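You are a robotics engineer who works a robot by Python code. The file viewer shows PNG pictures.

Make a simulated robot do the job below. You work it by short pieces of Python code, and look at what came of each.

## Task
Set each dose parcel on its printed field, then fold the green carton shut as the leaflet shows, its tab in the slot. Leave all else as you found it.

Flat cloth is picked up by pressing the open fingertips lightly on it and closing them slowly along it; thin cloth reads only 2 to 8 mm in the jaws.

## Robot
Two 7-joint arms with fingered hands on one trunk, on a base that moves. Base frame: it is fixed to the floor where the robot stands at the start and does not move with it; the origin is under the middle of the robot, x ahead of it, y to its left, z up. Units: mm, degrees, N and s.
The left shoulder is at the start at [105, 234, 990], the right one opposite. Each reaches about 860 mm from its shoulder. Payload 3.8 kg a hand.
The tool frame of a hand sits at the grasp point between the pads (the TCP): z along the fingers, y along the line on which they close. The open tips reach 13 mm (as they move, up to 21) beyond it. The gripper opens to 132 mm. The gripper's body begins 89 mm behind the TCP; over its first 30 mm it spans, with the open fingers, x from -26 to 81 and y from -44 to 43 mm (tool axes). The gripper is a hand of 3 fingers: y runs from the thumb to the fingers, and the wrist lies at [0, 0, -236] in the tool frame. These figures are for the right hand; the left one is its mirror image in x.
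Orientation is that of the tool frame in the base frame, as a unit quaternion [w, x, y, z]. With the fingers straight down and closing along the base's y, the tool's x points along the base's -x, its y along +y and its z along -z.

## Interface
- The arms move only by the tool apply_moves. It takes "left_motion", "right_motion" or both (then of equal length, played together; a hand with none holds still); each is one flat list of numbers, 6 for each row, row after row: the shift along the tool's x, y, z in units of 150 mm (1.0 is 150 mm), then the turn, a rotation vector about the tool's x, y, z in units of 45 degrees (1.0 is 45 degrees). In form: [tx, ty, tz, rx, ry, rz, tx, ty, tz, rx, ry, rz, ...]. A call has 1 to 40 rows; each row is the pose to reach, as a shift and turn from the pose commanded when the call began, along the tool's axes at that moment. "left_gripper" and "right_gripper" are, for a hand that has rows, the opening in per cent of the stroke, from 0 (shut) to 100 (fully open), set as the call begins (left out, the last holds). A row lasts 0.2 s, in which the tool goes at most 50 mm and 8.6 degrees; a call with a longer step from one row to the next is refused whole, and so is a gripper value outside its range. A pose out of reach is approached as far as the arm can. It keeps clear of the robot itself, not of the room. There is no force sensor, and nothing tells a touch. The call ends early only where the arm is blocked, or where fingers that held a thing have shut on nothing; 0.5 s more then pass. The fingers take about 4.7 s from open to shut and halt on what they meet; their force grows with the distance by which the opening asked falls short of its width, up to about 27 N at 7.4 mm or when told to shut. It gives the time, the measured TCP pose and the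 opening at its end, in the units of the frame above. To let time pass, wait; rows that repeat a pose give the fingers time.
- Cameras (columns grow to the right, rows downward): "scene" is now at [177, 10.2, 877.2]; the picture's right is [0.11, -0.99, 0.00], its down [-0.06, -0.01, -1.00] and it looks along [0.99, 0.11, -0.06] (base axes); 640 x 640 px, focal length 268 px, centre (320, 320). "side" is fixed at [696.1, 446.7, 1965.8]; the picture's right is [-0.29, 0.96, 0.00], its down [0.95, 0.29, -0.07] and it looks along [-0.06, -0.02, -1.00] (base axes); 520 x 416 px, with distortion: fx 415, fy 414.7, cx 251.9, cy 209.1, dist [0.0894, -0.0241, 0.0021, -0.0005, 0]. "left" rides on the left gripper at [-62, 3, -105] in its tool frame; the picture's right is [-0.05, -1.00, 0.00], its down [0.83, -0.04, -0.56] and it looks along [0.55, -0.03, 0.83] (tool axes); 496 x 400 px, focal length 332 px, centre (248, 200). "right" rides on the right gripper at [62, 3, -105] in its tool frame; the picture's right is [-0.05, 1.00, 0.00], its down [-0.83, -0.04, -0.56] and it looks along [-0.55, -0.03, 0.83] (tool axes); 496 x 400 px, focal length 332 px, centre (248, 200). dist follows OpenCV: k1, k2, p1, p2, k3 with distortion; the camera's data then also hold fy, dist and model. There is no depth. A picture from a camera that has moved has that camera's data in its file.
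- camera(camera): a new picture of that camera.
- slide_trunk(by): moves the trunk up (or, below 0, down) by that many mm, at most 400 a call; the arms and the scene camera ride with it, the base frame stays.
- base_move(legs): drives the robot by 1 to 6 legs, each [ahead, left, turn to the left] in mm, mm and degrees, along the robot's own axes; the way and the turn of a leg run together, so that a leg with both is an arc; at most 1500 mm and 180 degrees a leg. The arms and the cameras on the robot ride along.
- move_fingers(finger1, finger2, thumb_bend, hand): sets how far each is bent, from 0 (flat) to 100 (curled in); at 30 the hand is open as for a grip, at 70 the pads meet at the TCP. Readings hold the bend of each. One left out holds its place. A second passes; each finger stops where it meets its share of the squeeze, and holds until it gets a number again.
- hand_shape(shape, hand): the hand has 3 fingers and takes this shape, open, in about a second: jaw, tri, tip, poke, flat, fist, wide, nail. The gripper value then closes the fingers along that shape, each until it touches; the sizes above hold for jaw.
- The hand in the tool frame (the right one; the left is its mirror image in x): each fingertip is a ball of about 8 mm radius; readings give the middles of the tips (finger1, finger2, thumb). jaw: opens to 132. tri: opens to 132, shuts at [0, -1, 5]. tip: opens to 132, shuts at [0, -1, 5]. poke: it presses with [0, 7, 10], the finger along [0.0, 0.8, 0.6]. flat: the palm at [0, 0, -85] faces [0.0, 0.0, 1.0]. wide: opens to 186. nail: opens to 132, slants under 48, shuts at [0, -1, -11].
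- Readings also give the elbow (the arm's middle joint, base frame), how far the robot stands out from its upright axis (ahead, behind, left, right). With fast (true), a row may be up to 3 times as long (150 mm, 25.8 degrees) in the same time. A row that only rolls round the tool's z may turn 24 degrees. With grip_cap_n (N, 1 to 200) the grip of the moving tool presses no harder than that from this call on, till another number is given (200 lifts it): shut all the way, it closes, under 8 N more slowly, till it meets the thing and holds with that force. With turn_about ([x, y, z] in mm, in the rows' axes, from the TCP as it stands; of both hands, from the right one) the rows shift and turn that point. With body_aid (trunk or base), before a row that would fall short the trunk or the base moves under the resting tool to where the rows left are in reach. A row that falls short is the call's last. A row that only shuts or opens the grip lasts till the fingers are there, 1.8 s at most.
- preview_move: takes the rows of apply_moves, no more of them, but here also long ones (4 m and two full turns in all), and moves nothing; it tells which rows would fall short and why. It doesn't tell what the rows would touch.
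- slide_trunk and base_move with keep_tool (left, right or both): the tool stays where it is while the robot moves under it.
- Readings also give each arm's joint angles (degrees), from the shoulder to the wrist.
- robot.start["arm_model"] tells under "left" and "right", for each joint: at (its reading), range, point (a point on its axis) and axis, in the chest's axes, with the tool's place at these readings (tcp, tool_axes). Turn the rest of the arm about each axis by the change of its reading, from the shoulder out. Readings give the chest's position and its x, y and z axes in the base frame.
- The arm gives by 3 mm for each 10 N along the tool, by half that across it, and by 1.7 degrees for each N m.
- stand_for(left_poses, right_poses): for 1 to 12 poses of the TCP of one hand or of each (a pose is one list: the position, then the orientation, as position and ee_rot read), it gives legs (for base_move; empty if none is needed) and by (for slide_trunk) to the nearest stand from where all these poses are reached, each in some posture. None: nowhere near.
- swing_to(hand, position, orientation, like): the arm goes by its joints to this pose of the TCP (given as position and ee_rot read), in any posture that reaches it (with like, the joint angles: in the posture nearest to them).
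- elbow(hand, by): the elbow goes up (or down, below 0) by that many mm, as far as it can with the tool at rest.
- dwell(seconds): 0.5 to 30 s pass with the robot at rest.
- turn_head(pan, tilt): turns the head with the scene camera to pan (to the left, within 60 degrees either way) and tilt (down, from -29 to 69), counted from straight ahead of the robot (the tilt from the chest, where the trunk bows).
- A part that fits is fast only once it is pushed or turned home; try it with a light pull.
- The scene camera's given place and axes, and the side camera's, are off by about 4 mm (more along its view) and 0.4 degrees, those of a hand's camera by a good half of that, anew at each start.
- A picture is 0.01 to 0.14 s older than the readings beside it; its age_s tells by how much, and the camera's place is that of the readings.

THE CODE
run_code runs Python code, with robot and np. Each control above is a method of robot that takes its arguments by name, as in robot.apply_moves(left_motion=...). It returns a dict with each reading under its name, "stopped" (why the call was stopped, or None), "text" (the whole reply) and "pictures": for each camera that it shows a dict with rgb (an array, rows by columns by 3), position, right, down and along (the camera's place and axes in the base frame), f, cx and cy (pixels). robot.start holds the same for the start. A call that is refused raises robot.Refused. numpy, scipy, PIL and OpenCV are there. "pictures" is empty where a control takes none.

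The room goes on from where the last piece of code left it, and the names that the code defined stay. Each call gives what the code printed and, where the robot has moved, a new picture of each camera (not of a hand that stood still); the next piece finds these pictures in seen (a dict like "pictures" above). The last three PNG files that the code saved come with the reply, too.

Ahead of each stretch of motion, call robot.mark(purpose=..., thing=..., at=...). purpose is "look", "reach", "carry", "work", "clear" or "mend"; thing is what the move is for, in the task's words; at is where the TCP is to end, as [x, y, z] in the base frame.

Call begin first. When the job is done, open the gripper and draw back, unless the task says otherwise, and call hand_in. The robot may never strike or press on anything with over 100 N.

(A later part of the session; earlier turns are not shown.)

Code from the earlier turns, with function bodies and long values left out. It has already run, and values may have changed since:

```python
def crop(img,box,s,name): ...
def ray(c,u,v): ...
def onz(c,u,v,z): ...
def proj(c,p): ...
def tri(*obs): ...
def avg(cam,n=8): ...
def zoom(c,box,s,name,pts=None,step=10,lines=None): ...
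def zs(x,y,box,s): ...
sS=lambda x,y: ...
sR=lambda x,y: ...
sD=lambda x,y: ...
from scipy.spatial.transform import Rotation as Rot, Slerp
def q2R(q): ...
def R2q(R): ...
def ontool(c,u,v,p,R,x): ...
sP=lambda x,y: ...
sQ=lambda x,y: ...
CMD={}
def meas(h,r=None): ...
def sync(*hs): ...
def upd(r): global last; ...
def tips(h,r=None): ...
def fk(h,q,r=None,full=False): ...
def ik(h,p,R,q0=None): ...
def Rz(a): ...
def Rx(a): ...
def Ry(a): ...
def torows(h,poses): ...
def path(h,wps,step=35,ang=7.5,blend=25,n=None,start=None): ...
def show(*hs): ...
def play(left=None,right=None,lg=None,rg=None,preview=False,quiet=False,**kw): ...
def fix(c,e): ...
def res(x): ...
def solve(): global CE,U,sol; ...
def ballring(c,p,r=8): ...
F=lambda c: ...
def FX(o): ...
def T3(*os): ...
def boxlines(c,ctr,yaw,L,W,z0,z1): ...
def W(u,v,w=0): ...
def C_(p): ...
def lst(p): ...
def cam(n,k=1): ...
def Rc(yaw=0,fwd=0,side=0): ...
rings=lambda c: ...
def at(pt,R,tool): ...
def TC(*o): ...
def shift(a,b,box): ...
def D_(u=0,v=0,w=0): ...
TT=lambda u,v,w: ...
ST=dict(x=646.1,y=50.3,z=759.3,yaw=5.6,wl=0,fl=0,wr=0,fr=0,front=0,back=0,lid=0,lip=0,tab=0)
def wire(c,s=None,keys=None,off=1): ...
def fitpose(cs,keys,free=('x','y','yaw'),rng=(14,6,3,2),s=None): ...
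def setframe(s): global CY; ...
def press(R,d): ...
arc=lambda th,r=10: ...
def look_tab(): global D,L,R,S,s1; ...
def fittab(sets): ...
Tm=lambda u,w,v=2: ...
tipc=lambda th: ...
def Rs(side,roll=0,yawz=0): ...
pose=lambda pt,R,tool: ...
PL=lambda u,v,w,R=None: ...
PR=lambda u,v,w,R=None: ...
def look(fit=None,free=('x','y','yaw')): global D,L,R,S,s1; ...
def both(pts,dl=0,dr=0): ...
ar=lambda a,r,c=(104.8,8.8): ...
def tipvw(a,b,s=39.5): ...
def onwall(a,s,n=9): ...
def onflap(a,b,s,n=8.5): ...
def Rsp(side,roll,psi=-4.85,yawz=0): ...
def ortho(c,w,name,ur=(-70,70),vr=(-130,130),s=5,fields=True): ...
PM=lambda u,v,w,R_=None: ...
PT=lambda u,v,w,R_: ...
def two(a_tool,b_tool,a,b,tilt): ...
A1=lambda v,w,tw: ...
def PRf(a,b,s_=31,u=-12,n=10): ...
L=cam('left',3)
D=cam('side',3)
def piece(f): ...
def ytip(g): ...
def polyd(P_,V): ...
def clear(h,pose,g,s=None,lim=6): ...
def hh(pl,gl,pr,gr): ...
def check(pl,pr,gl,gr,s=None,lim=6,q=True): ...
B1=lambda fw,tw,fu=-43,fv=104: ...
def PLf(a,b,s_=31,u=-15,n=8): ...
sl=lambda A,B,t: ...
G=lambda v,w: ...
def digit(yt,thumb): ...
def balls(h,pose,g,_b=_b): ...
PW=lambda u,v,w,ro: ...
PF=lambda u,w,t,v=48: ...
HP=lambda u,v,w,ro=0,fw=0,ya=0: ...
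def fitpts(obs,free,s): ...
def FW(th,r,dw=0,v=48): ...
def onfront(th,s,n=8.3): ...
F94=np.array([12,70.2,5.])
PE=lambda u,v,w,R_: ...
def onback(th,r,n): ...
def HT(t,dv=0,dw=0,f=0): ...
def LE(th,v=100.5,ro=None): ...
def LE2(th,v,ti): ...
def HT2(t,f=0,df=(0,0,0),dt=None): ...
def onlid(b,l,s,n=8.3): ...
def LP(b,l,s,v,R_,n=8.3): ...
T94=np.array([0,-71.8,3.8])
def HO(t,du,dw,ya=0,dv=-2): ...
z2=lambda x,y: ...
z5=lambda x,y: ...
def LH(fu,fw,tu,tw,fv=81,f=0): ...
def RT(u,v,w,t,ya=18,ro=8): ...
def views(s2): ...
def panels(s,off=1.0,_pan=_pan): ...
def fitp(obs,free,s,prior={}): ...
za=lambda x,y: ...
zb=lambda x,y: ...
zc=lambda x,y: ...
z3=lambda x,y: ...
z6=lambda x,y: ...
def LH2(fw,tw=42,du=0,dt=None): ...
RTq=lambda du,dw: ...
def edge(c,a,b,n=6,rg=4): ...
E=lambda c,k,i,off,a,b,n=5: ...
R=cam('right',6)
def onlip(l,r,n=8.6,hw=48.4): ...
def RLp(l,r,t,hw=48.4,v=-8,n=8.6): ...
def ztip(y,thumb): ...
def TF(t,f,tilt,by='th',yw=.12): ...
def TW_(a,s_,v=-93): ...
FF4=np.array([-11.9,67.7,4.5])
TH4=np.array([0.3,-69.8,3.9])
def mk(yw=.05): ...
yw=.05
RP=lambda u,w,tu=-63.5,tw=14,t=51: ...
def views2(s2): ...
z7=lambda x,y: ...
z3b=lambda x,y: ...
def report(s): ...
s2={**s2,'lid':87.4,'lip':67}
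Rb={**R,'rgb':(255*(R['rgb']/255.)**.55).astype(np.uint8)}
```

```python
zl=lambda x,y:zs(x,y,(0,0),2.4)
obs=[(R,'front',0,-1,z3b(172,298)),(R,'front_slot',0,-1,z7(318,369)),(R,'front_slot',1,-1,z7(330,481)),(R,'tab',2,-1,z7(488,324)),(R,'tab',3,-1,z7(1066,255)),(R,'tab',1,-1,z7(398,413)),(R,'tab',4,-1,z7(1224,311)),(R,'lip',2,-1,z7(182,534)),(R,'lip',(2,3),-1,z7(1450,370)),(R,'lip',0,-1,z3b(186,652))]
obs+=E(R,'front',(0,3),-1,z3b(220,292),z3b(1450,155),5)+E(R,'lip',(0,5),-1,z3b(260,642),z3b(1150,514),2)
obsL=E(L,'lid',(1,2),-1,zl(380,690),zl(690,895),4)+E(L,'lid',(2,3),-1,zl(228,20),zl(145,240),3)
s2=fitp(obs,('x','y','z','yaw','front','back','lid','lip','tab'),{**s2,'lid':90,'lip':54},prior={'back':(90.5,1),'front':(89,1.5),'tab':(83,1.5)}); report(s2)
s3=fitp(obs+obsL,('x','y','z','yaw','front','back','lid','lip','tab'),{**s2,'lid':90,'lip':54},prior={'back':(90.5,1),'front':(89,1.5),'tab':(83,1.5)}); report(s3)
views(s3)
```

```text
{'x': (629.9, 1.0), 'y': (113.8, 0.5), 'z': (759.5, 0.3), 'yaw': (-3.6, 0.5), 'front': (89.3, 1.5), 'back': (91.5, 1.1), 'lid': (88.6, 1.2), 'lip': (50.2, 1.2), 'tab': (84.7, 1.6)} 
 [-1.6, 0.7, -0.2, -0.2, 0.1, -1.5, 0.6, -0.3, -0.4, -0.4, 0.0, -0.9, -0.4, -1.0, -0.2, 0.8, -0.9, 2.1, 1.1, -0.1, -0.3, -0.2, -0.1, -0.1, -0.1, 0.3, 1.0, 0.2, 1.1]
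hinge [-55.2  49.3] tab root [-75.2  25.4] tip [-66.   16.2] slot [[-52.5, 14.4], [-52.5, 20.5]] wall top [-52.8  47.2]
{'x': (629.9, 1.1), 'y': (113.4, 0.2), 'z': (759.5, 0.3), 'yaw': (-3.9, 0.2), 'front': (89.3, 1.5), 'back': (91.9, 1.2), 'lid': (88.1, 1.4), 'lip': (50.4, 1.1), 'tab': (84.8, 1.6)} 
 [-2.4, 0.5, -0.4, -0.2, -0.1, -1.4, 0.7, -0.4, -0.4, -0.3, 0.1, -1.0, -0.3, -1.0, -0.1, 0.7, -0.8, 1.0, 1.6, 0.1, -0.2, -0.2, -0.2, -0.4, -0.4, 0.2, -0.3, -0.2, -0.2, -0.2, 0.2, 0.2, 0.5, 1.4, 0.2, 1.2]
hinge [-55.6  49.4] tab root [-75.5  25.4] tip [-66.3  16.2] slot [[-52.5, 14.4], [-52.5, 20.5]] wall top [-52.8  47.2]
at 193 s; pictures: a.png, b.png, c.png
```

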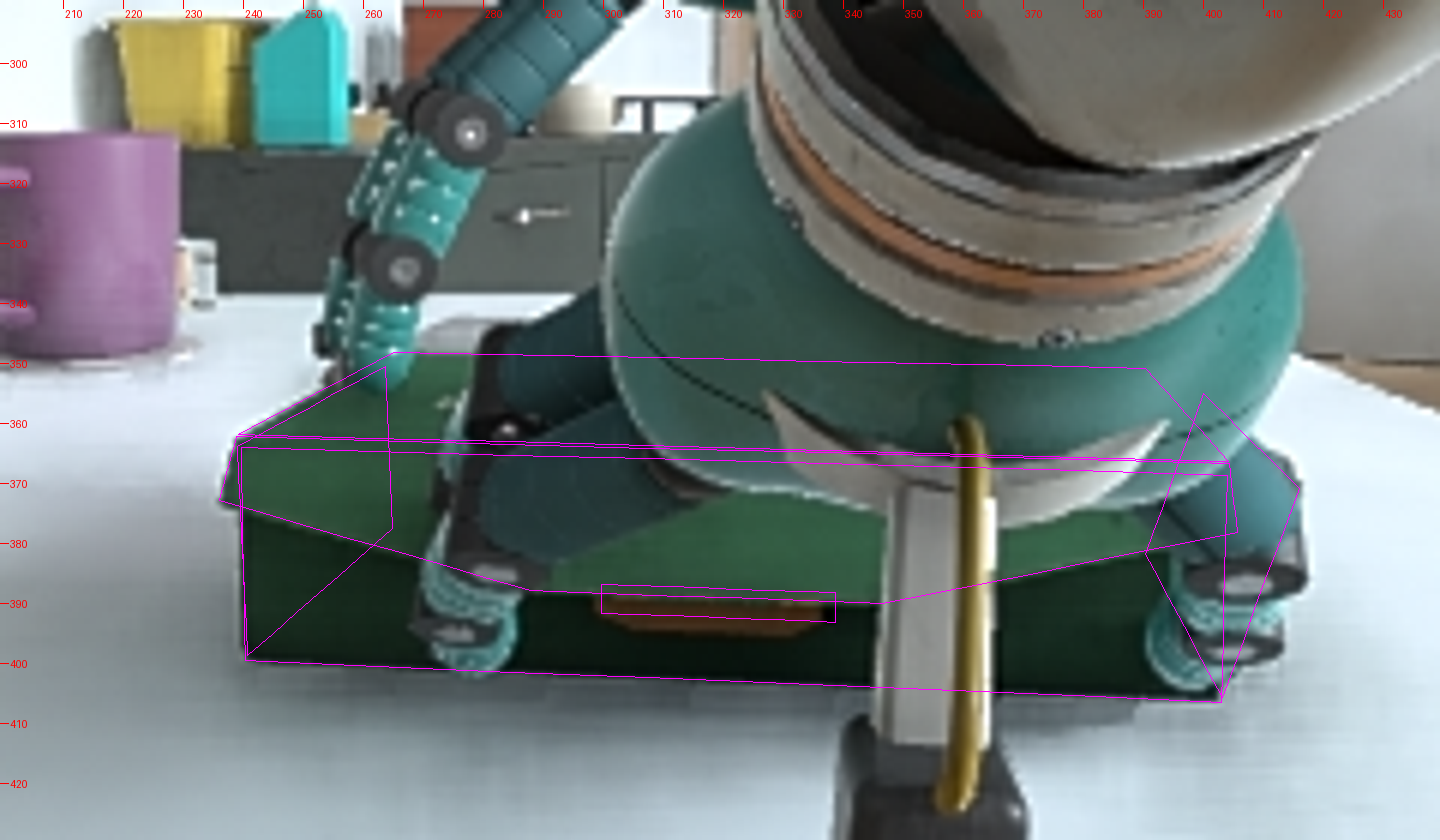

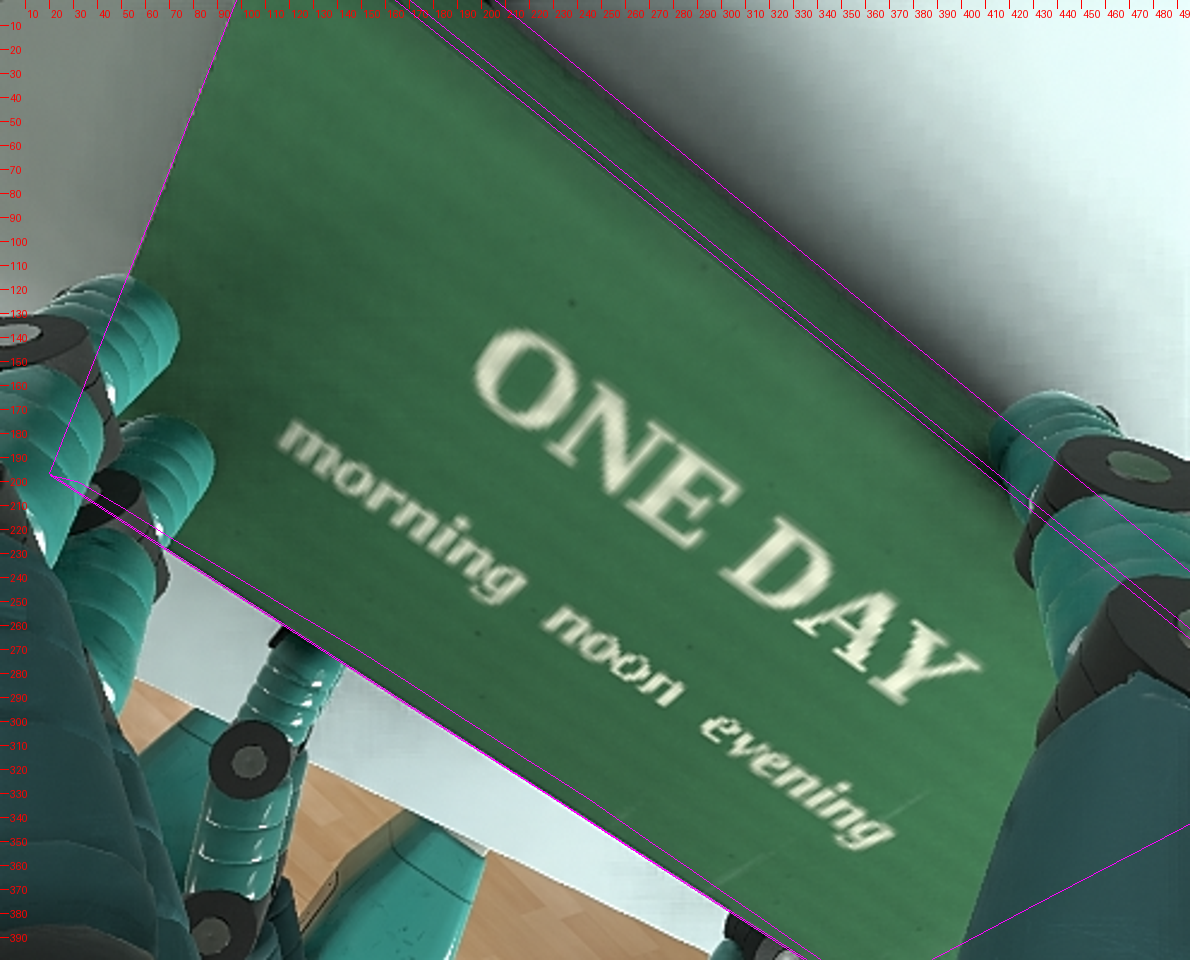

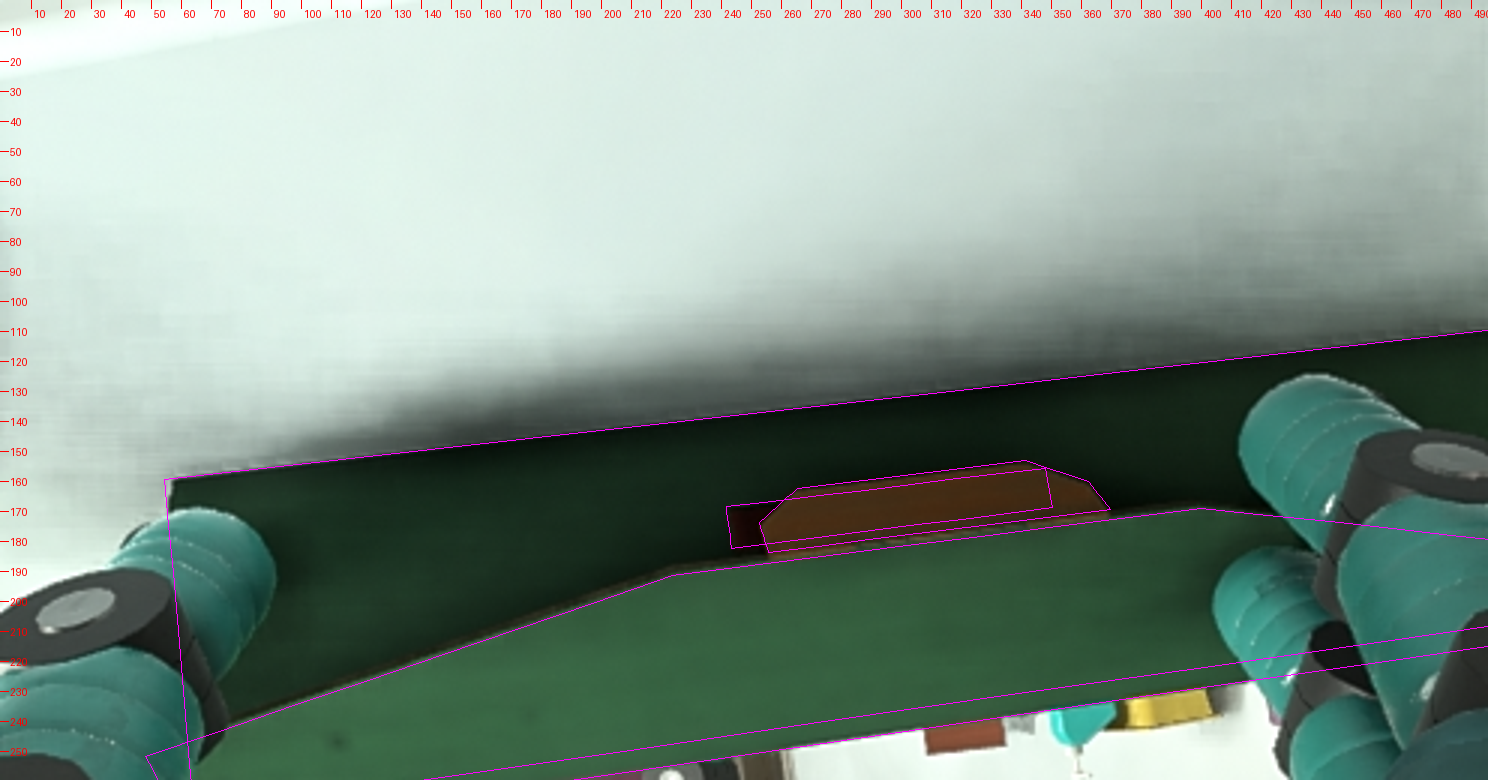

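```python
setframe({**s3,'x':629.9,'y':113.5,'z':759.35,'yaw':-3.8})
fC,tC=C_(CMD['left'][0]+CMD['left'][1]@F94),C_(CMD['left'][0]+CMD['left'][1]@T94); print(fC,tC)
print('R cmd',C_(CMD['right'][0]+CMD['right'][1]@FF4),C_(CMD['right'][0]+CMD['right'][1]@TH4),'meas',C_(tips('right')).round(1), C_(tips('left')).round(1))
show()
RL0=CMD['left'][1].copy()
LT=lambda u,v,w:(at(W(u,v,w),RL0,T94),RL0)
pl=path('left',[LT(63.5,-29,40.5),LT(64.5,0,40.5),LT(63.5,33,40.5),LT(57,37,40)],step=16,blend=3)
print(len(pl),[lst(C_(p+R_@T94)) for p,R_ in pl])
check(pl,None,94,90)
print(robot.preview_move(left_motion=torows('left',pl))['text'])
```

```text
[-29.3  81.5  61.4] [ 55.5 -31.1  40.3]
R cmd [-70.1  40.5  35.3] [-64.3 -95.8  13.9] meas [[-87.2  42.8  19.6]
 [-72.5  42.6  38.6]
 [-64.4 -95.5  15.5]] [[ -9.   93.   62. ]
 [-29.1  81.6  58.9]
 [ 58.  -30.7  39.5]]
left pos [650.8 140.2 814.6] err [ 1.3 -0.1 -0.7] rot err [-0.1 -0.2  0.7] gap 124.5 bend [32.0, 33.0, 32.0] 
   tips [[-11.2, 70.0, 5.8], [12.1, 70.8, 6.7], [-0.4, -72.1, 4.2]] q [149.7, 39.0, -117.4, 78.2, -59.3, 77.8, -0.7]
right pos [552.6  91.9 784.5] err [-1.5  0.6  2.3] rot err [ 0.5 -0.1  0.7] gap 121.2 bend [33.0, 32.0, 33.0] 
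   tips [[11.9, 69.5, 4.9], [-12.1, 69.4, 4.5], [0.1, -70.3, 4.5]] q [119.4, 40.1, -88.5, 134.2, 32.6, -98.9, 27.9]
7 [[61.3, -29.5, 40.5], [63.8, -19.1, 40.5], [64.3, -5.3, 40.5], [64.2, 8.6, 40.5], [63.8, 22.4, 40.5], [62.0, 33.7, 40.4], [57.0, 37.0, 40.0]]
0 ('f+0t', 'f-0t', 54) L {'back': ('th0', 0.7), 'lid': ('th0', 0.7)} R {'front': ('th0t', 2.3), 'lip': ('f-0t', -6.6), 'table': ('th0t', 5.8)} 
1 ('f+0t', 'f-0t', 62) L {'back': ('th0', 3.3), 'lid': ('th0', 3.3)} R {'front': ('th0t', 2.3), 'lip': ('f-0t', -6.6), 'table': ('th0t', 5.8)} 
2 ('f+0t', 'f-0t', 73) L {'back': ('th0', 3.8), 'lid': ('th0', 3.8)} R {'front': ('th0t', 2.3), 'lip': ('f-0t', -6.6), 'table': ('th0t', 5.8)} 
3 ('f+0t', 'f-0t', 84) L {'back': ('th0', 3.7), 'lid': ('th0', 3.7)} R {'front': ('th0t', 2.3), 'lip': ('f-0t', -6.6), 'table': ('th0t', 5.8)} 
4 ('f+0t', 'f-0t', 95) L {'back': ('th0', 3.3), 'lid': ('th0', 3.3)} R {'front': ('th0t', 2.3), 'lip': ('f-0t', -6.6), 'table': ('th0t', 5.8)} 
5 ('f+0', 'f-0t', 104) L {'back': ('th0', 1.5), 'lid': ('th0', 1.5)} R {'front': ('th0t', 2.3), 'lip': ('f-0t', -6.6), 'table': ('th0t', 5.8)} 
6 ('f+0', 'f-0t', 105) L {'back': ('th0', -3.5), 'lid': ('th0', -3.5)} R {'front': ('th0t', 2.3), 'lip': ('f-0t', -6.6), 'table': ('th0t', 5.8)} 
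q [ 150.   49. -120.   85.  -62.   76.   -5.] [119.  40. -89. 133.  33. -99.  28.]
every row is in reach
left fingertips at the last pose, as now bent (base frame): [[633.0, 276.0, 823.0], [611.0, 265.0, 820.0], [689.0, 147.0, 799.0]]
at 193 s; pictures: scene, side
```

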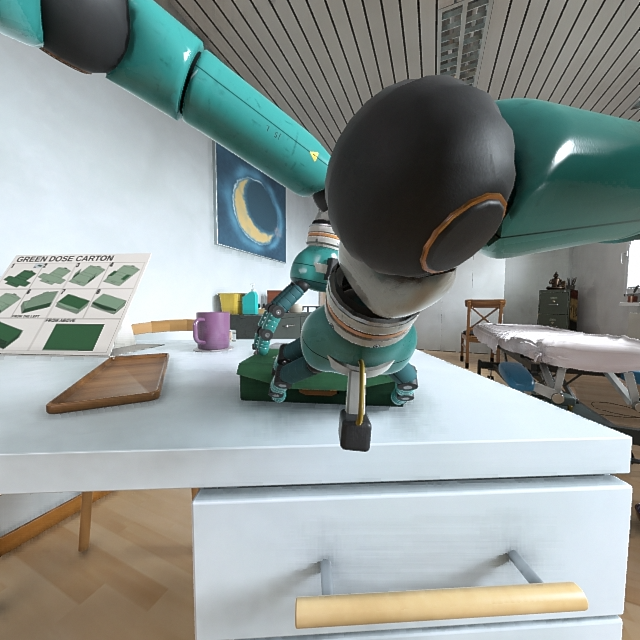

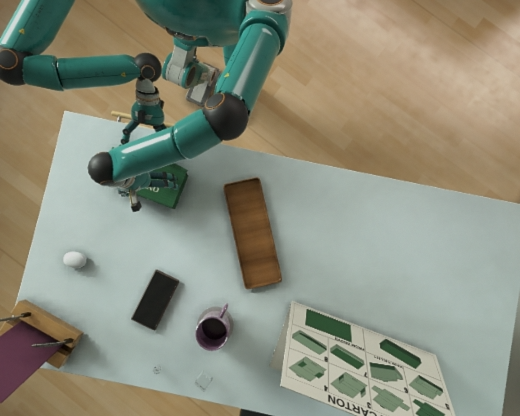

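```python
RP=lambda u,w,tu=-63.5,tw=14,t=51,v=41:TF((tu,tw),(u,v,w),t,'f',yw=yw+.02)
pr=[CMD['right']]*7+[RP(-70,33,-64,13.5),RP(-69.8,30.5,-63.8,13),RP(-69.6,28.3,-63.5,12.5)]
print(np.degrees(Rot.from_matrix(RP(-70.1,35.3,-64.3,13.9)[1]@CMD['right'][1].T).as_rotvec()))
robot.mark(purpose='work',thing="green carton's lid lip and tab",at=lst(pr[-1][0]))
play(left=pl,right=pr)
look(); s2={**ST,'lip':62}; views2(s2)
```

```text
[-0.  -0.1 -0. ]
left pos [656.3 208.  816.3] err [ 0.8 -0.2  1.4] rot err [-0.2 -0.2  0.6] gap 125.3 bend [32.0, 33.0, 32.0] 
   tips [[-11.2, 70.0, 5.8], [12.1, 70.8, 6.7], [-0.5, -73.0, 3.9]] q [150.1, 49.2, -119.1, 85.3, -62.9, 76.7, -3.6]
right pos [553.9  91.3 779.6] err [-0.8 -0.1  1.7] rot err [ 0.5 -0.2  0.7] gap 120.5 bend [33.0, 34.0, 34.0] 
   tips [[11.9, 69.5, 4.9], [-11.9, 67.7, 4.8], [0.1, -70.3, 4.5]] q [119.8, 39.0, -89.3, 133.1, 33.1, -99.7, 26.6]
L [[-7.8, 161.1, 63.5], [-28.0, 149.7, 60.5], [59.5, 36.4, 41.5]] R [[-86.0, 42.0, 11.8], [-71.0, 40.9, 30.4], [-62.8, -96.3, 13.4]] elbows [476.9, 384.7, 1142.9] [476.6, -199.2, 990.7]
at 195 s; pictures: scene, right, left, side, a.png, b.png, c.png
```

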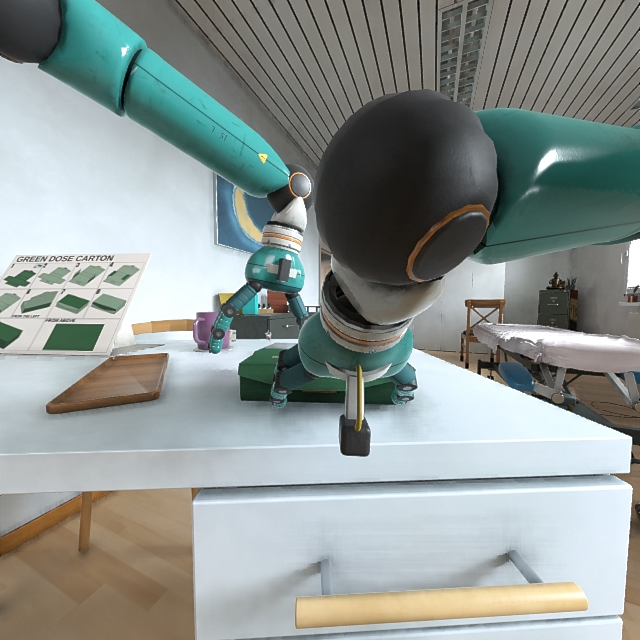

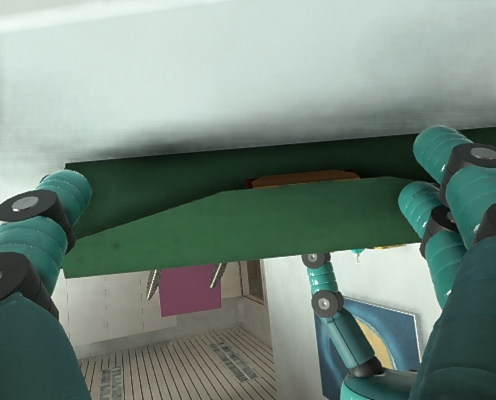

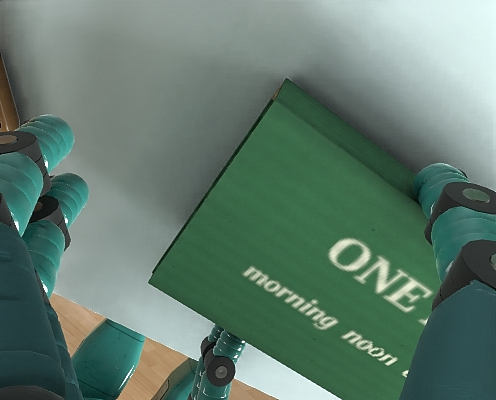

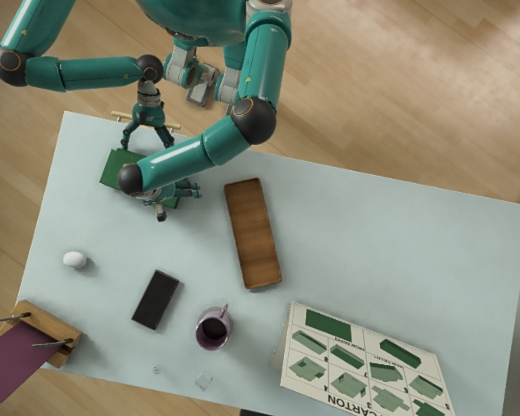

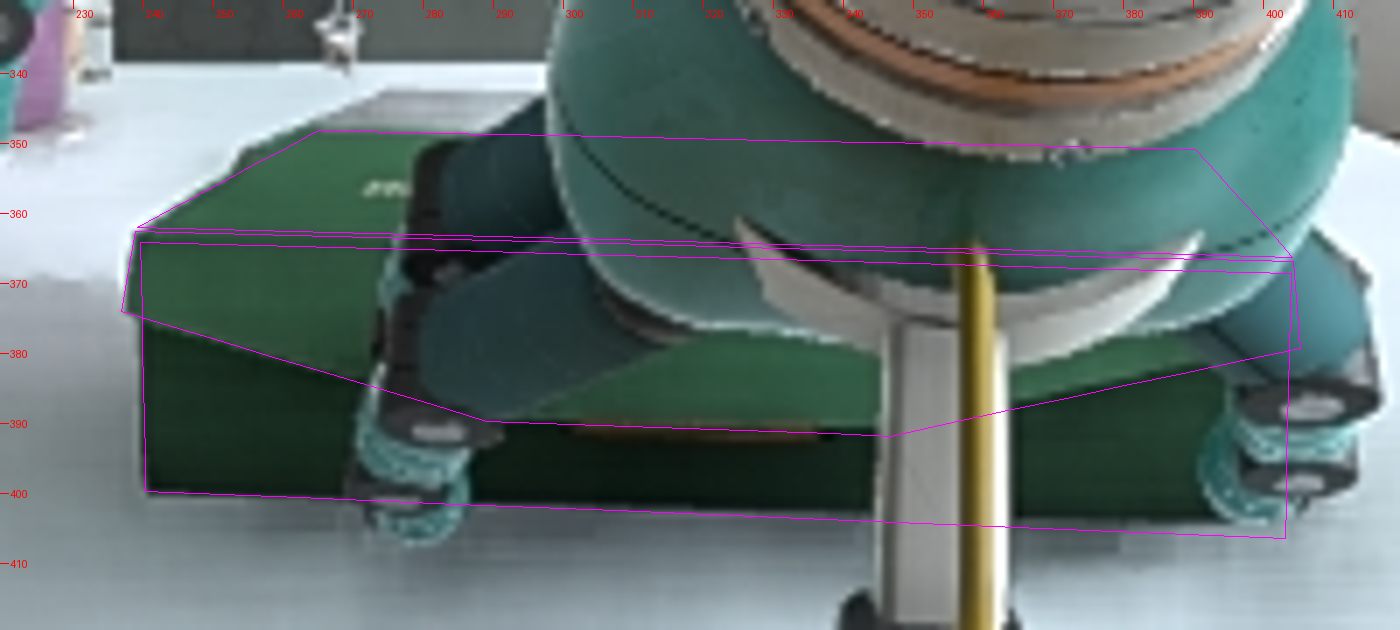

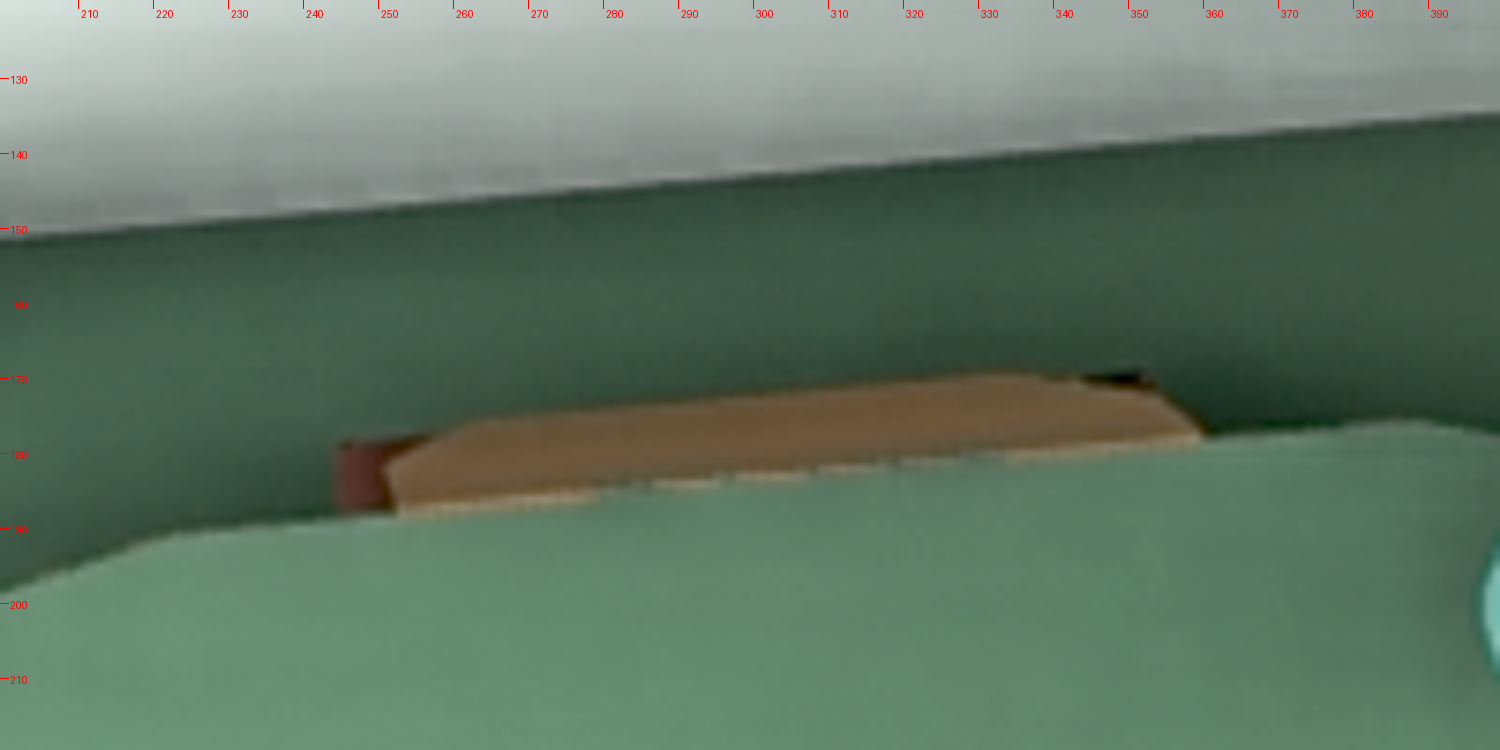

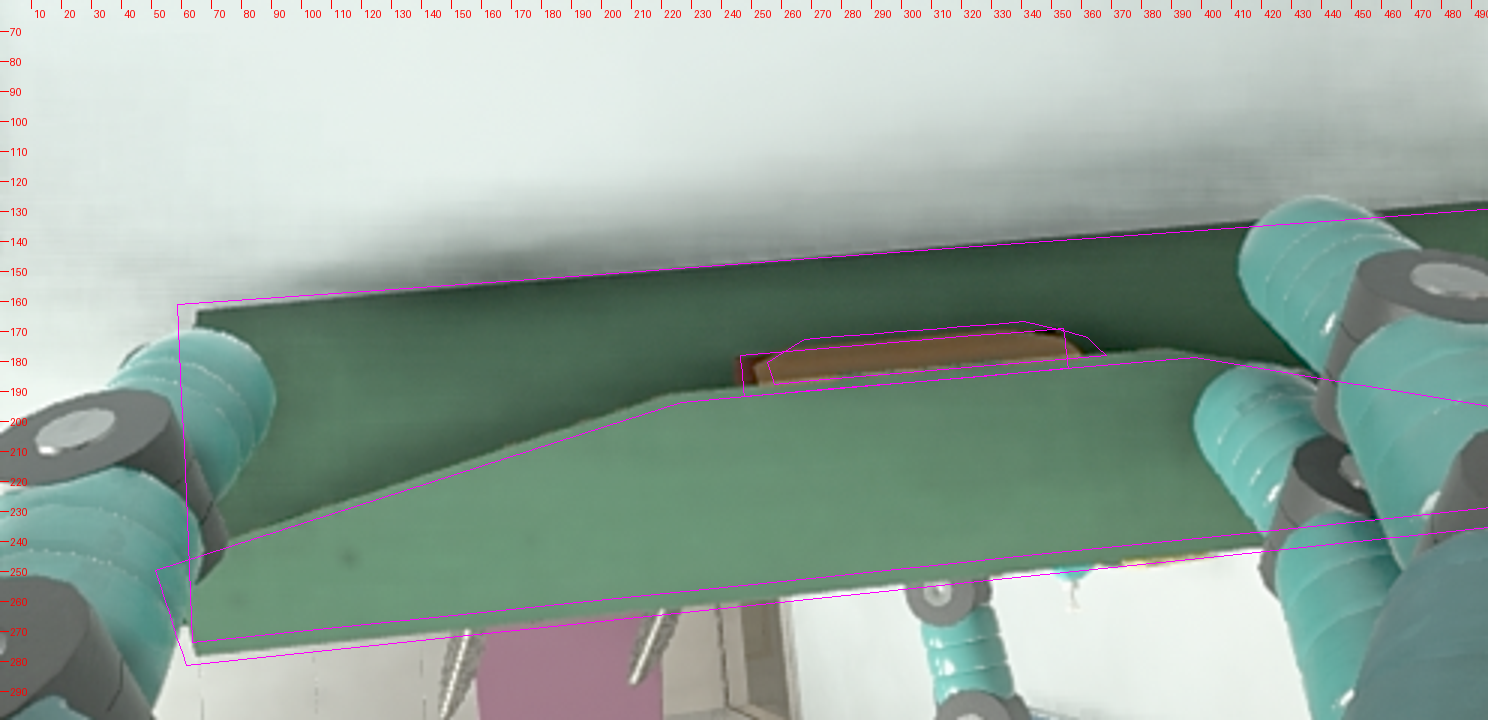

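```python
obs=[(R,'front',0,-1,z3b(195,311)),(R,'front_slot',0,-1,z7(334,442)),(R,'front_slot',3,-1,z7(1143,369)),(R,'tab',2,-1,z7(474,420)),(R,'tab',3,-1,z7(1012,372)),(R,'tab',1,-1,z7(383,464)),(R,'tab',4,-1,z7(1150,393)),(R,'lip',2,-1,z7(174,535)),(R,'lip',3,-1,z7(1416,421)),(R,'lip',0,-1,z3b(196,656))]
obs+=E(R,'front',(0,3),-1,z3b(240,308),z3b(1470,202),5)[:4]+E(R,'lip',(0,5),-1,z3b(260,650),z3b(1010,570),2)
obsL=E(L,'lid',(1,2),-1,(165,293),(310,382),4)+E(L,'back',(0,3),-1,(295,84),(390,151),3)+[(L,'lid',2,-1,(149,283)),(L,'back',3,-1,(286,78))]
s2=fitp(obs+obsL,('x','y','z','yaw','front','back','lid','lip','tab'),{**ST,'lip':62},prior={'back':(91,1),'front':(88.5,1.5),'tab':(84,1.5)}); report(s2)
s3=fitp(obs+obsL,('x','y','z','yaw','front','back','lid','lip','tab','pit','rol'),{**s2,'pit':.01},prior={'back':(91,1),'front':(88.5,1.5),'tab':(84,1.5)}); report(s3)
views(s3)
```

```text
{'x': (631.7, 0.3), 'y': (115.1, 0.2), 'z': (758.8, 0.2), 'yaw': (-1.3, 0.2), 'front': (88.7, 1.5), 'back': (91.1, 0.5), 'lid': (88.7, 0.5), 'lip': (70.0, 1.3), 'tab': (85.3, 1.4)} 
 [-0.3, -0.2, 0.2, -0.7, -0.0, -0.5, 0.7, -0.4, -0.7, -0.2, 0.1, -0.8, -0.0, -0.4, -0.1, 0.0, -0.1, 0.3, 2.9, 0.1, -0.2, -0.5, -0.4, -0.4, -0.0, -0.5, 0.6, 0.1, -0.1, -0.3, -0.1, -0.3, 2.7, 0.5, 1.7, 1.2, -0.3, 0.1, 0.2, 0.8]
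hinge [-54.9  49.7] tab root [-65.7  20.5] tip [-53.9  15. ] slot [[-52.6, 14.4], [-52.7, 20.5]] wall top [-53.3  47.2]
{'x': (631.7, 0.5), 'y': (115.1, 0.2), 'z': (758.4, 2.5), 'yaw': (-1.3, 0.2), 'front': (88.8, 1.5), 'back': (91.2, 1.0), 'lid': (88.6, 0.9), 'lip': (70.2, 1.8), 'tab': (85.3, 1.4), 'pit': (0.2, 1.4), 'rol': (0.0, 0.1)} 
 [-0.3, -0.1, 0.2, -0.7, -0.0, -0.5, 0.7, -0.4, -0.7, -0.2, 0.1, -0.7, -0.0, -0.4, -0.1, 0.0, -0.1, 0.2, 2.9, 0.2, -0.2, -0.5, -0.3, -0.3, -0.1, -0.4, 0.5, 0.1, -0.1, -0.3, -0.0, -0.3, 2.7, 0.5, 1.6, 1.2, -0.3, 0.2, 0.2, 0.9]
hinge [-55.   49.7] tab root [-65.7  20.4] tip [-53.9  15. ] slot [[-52.6, 14.4], [-52.7, 20.5]] wall top [-53.3  47.2]
at 195 s; pictures: a.png, b.png, c.png
```

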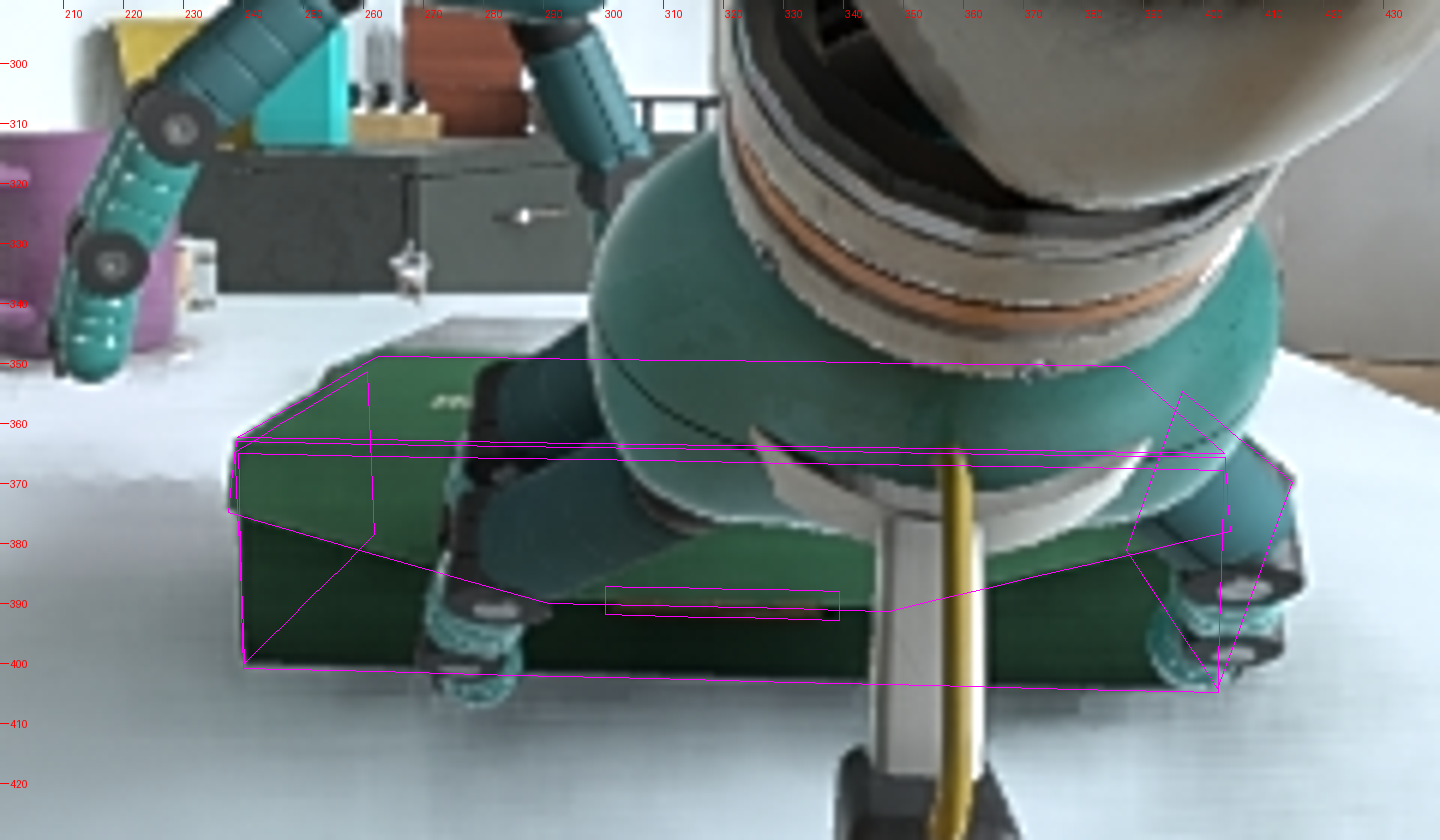

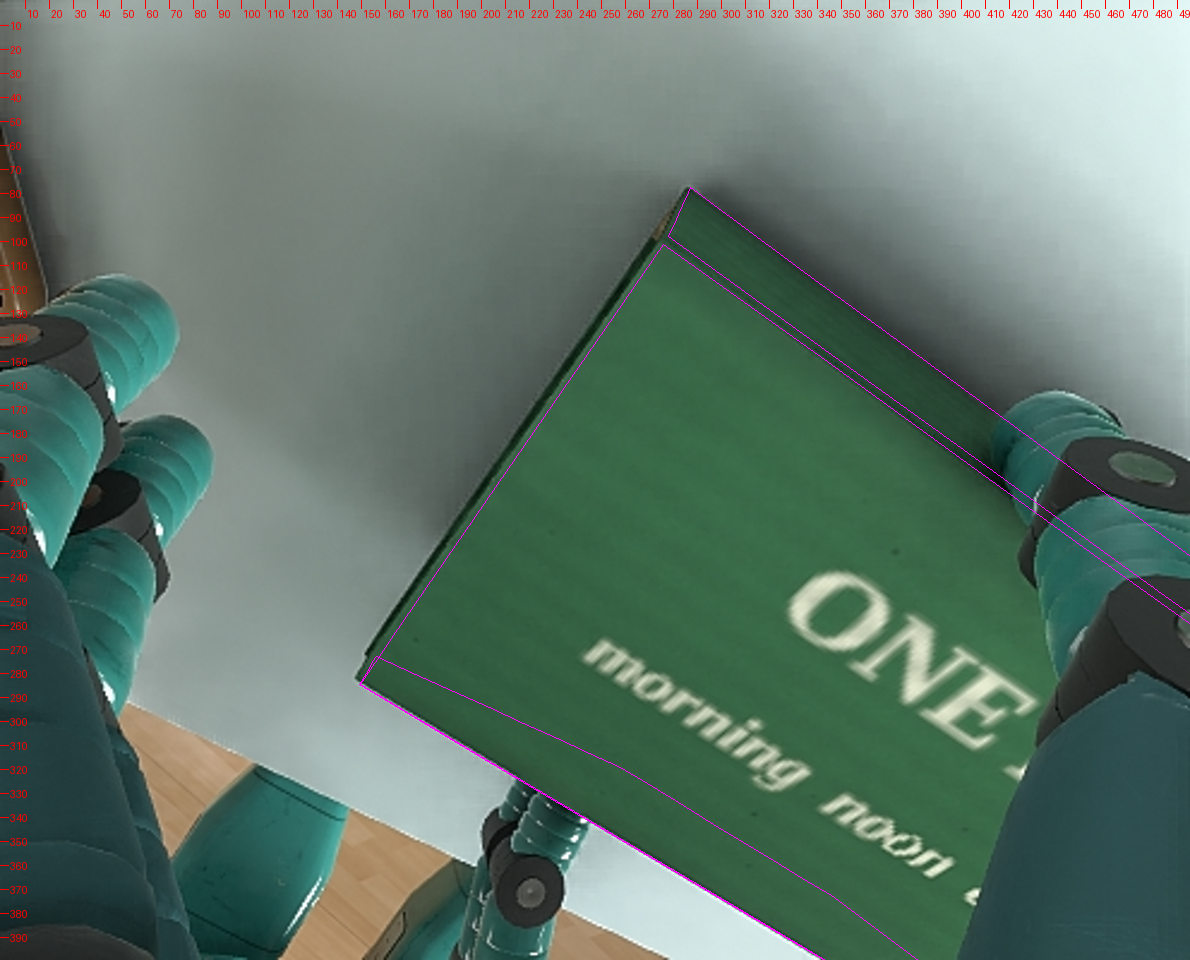

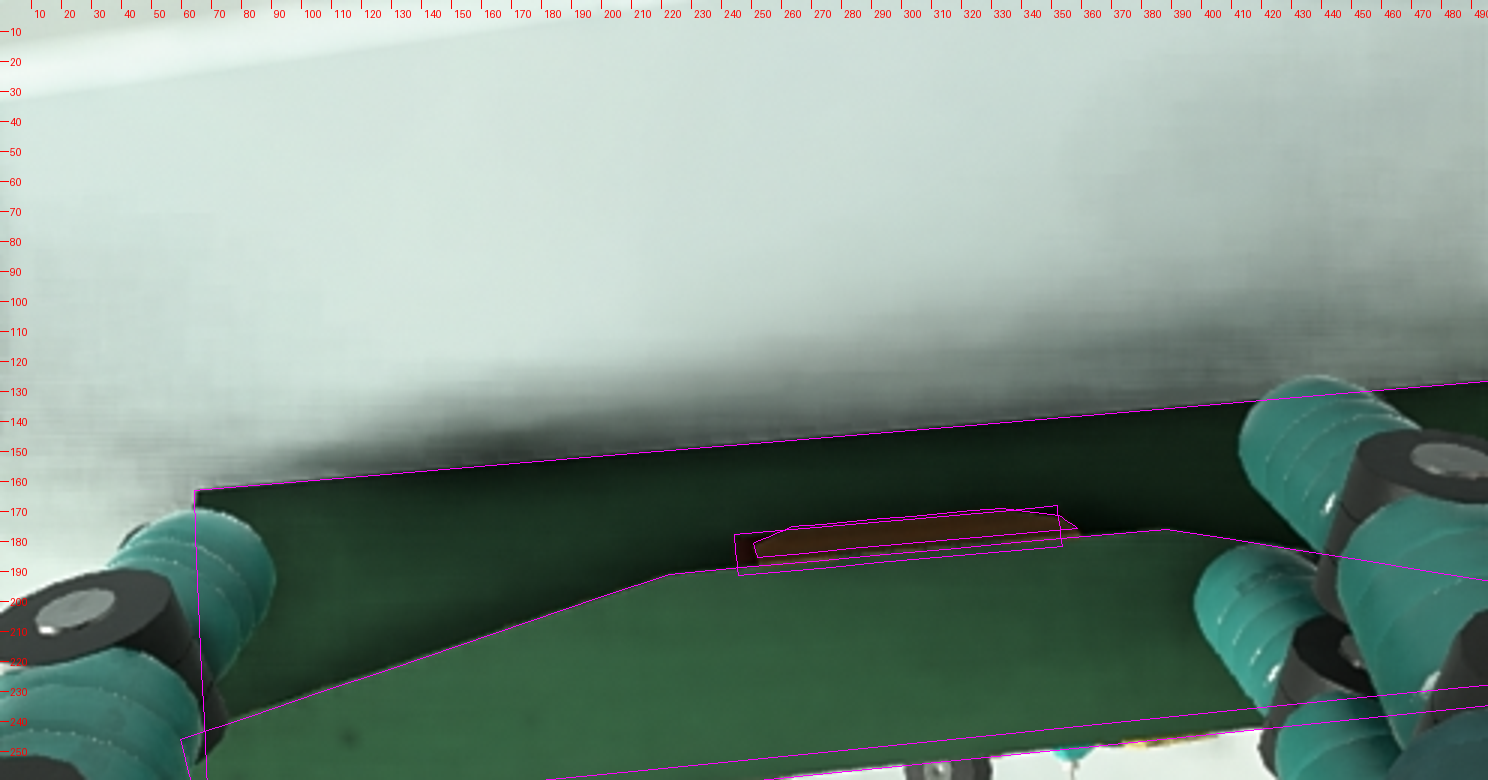

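```python
pr=[RP(-68,30.2,-62.5,13.5),RP(-66.3,30.7,-61.5,14),RP(-64.3,30.3,-60.5,14),RP(-62.3,29.6,-59.5,13.5)]
robot.mark(purpose='work',thing="green carton's tab into the slot",at=lst(pr[-1][0]))
play(right=pr)
look(); s2={**s2,'lip':80}; views2(s2)
```

```text
right pos [556.6  92.  779.5] err [-3.8  0.9  0.4] rot err [ 0.2 -0.3  1.8] gap 120.7 bend [33.0, 32.0, 34.0] 
   tips [[11.9, 69.5, 4.9], [-12.5, 71.8, 3.9], [0.1, -70.3, 4.5]] q [119.8, 39.0, -89.1, 132.3, 33.4, -99.4, 26.1]
L [[-7.0, 161.2, 63.1], [-27.0, 149.6, 60.0], [60.2, 38.2, 41.8]] R [[-83.1, 42.9, 11.5], [-68.9, 45.8, 31.3], [-60.4, -95.5, 13.5]] elbows [476.1, 384.2, 1143.7] [476.6, -199.2, 990.7]
at 196 s; pictures: scene, right, side, a.png, b.png, c.png
```

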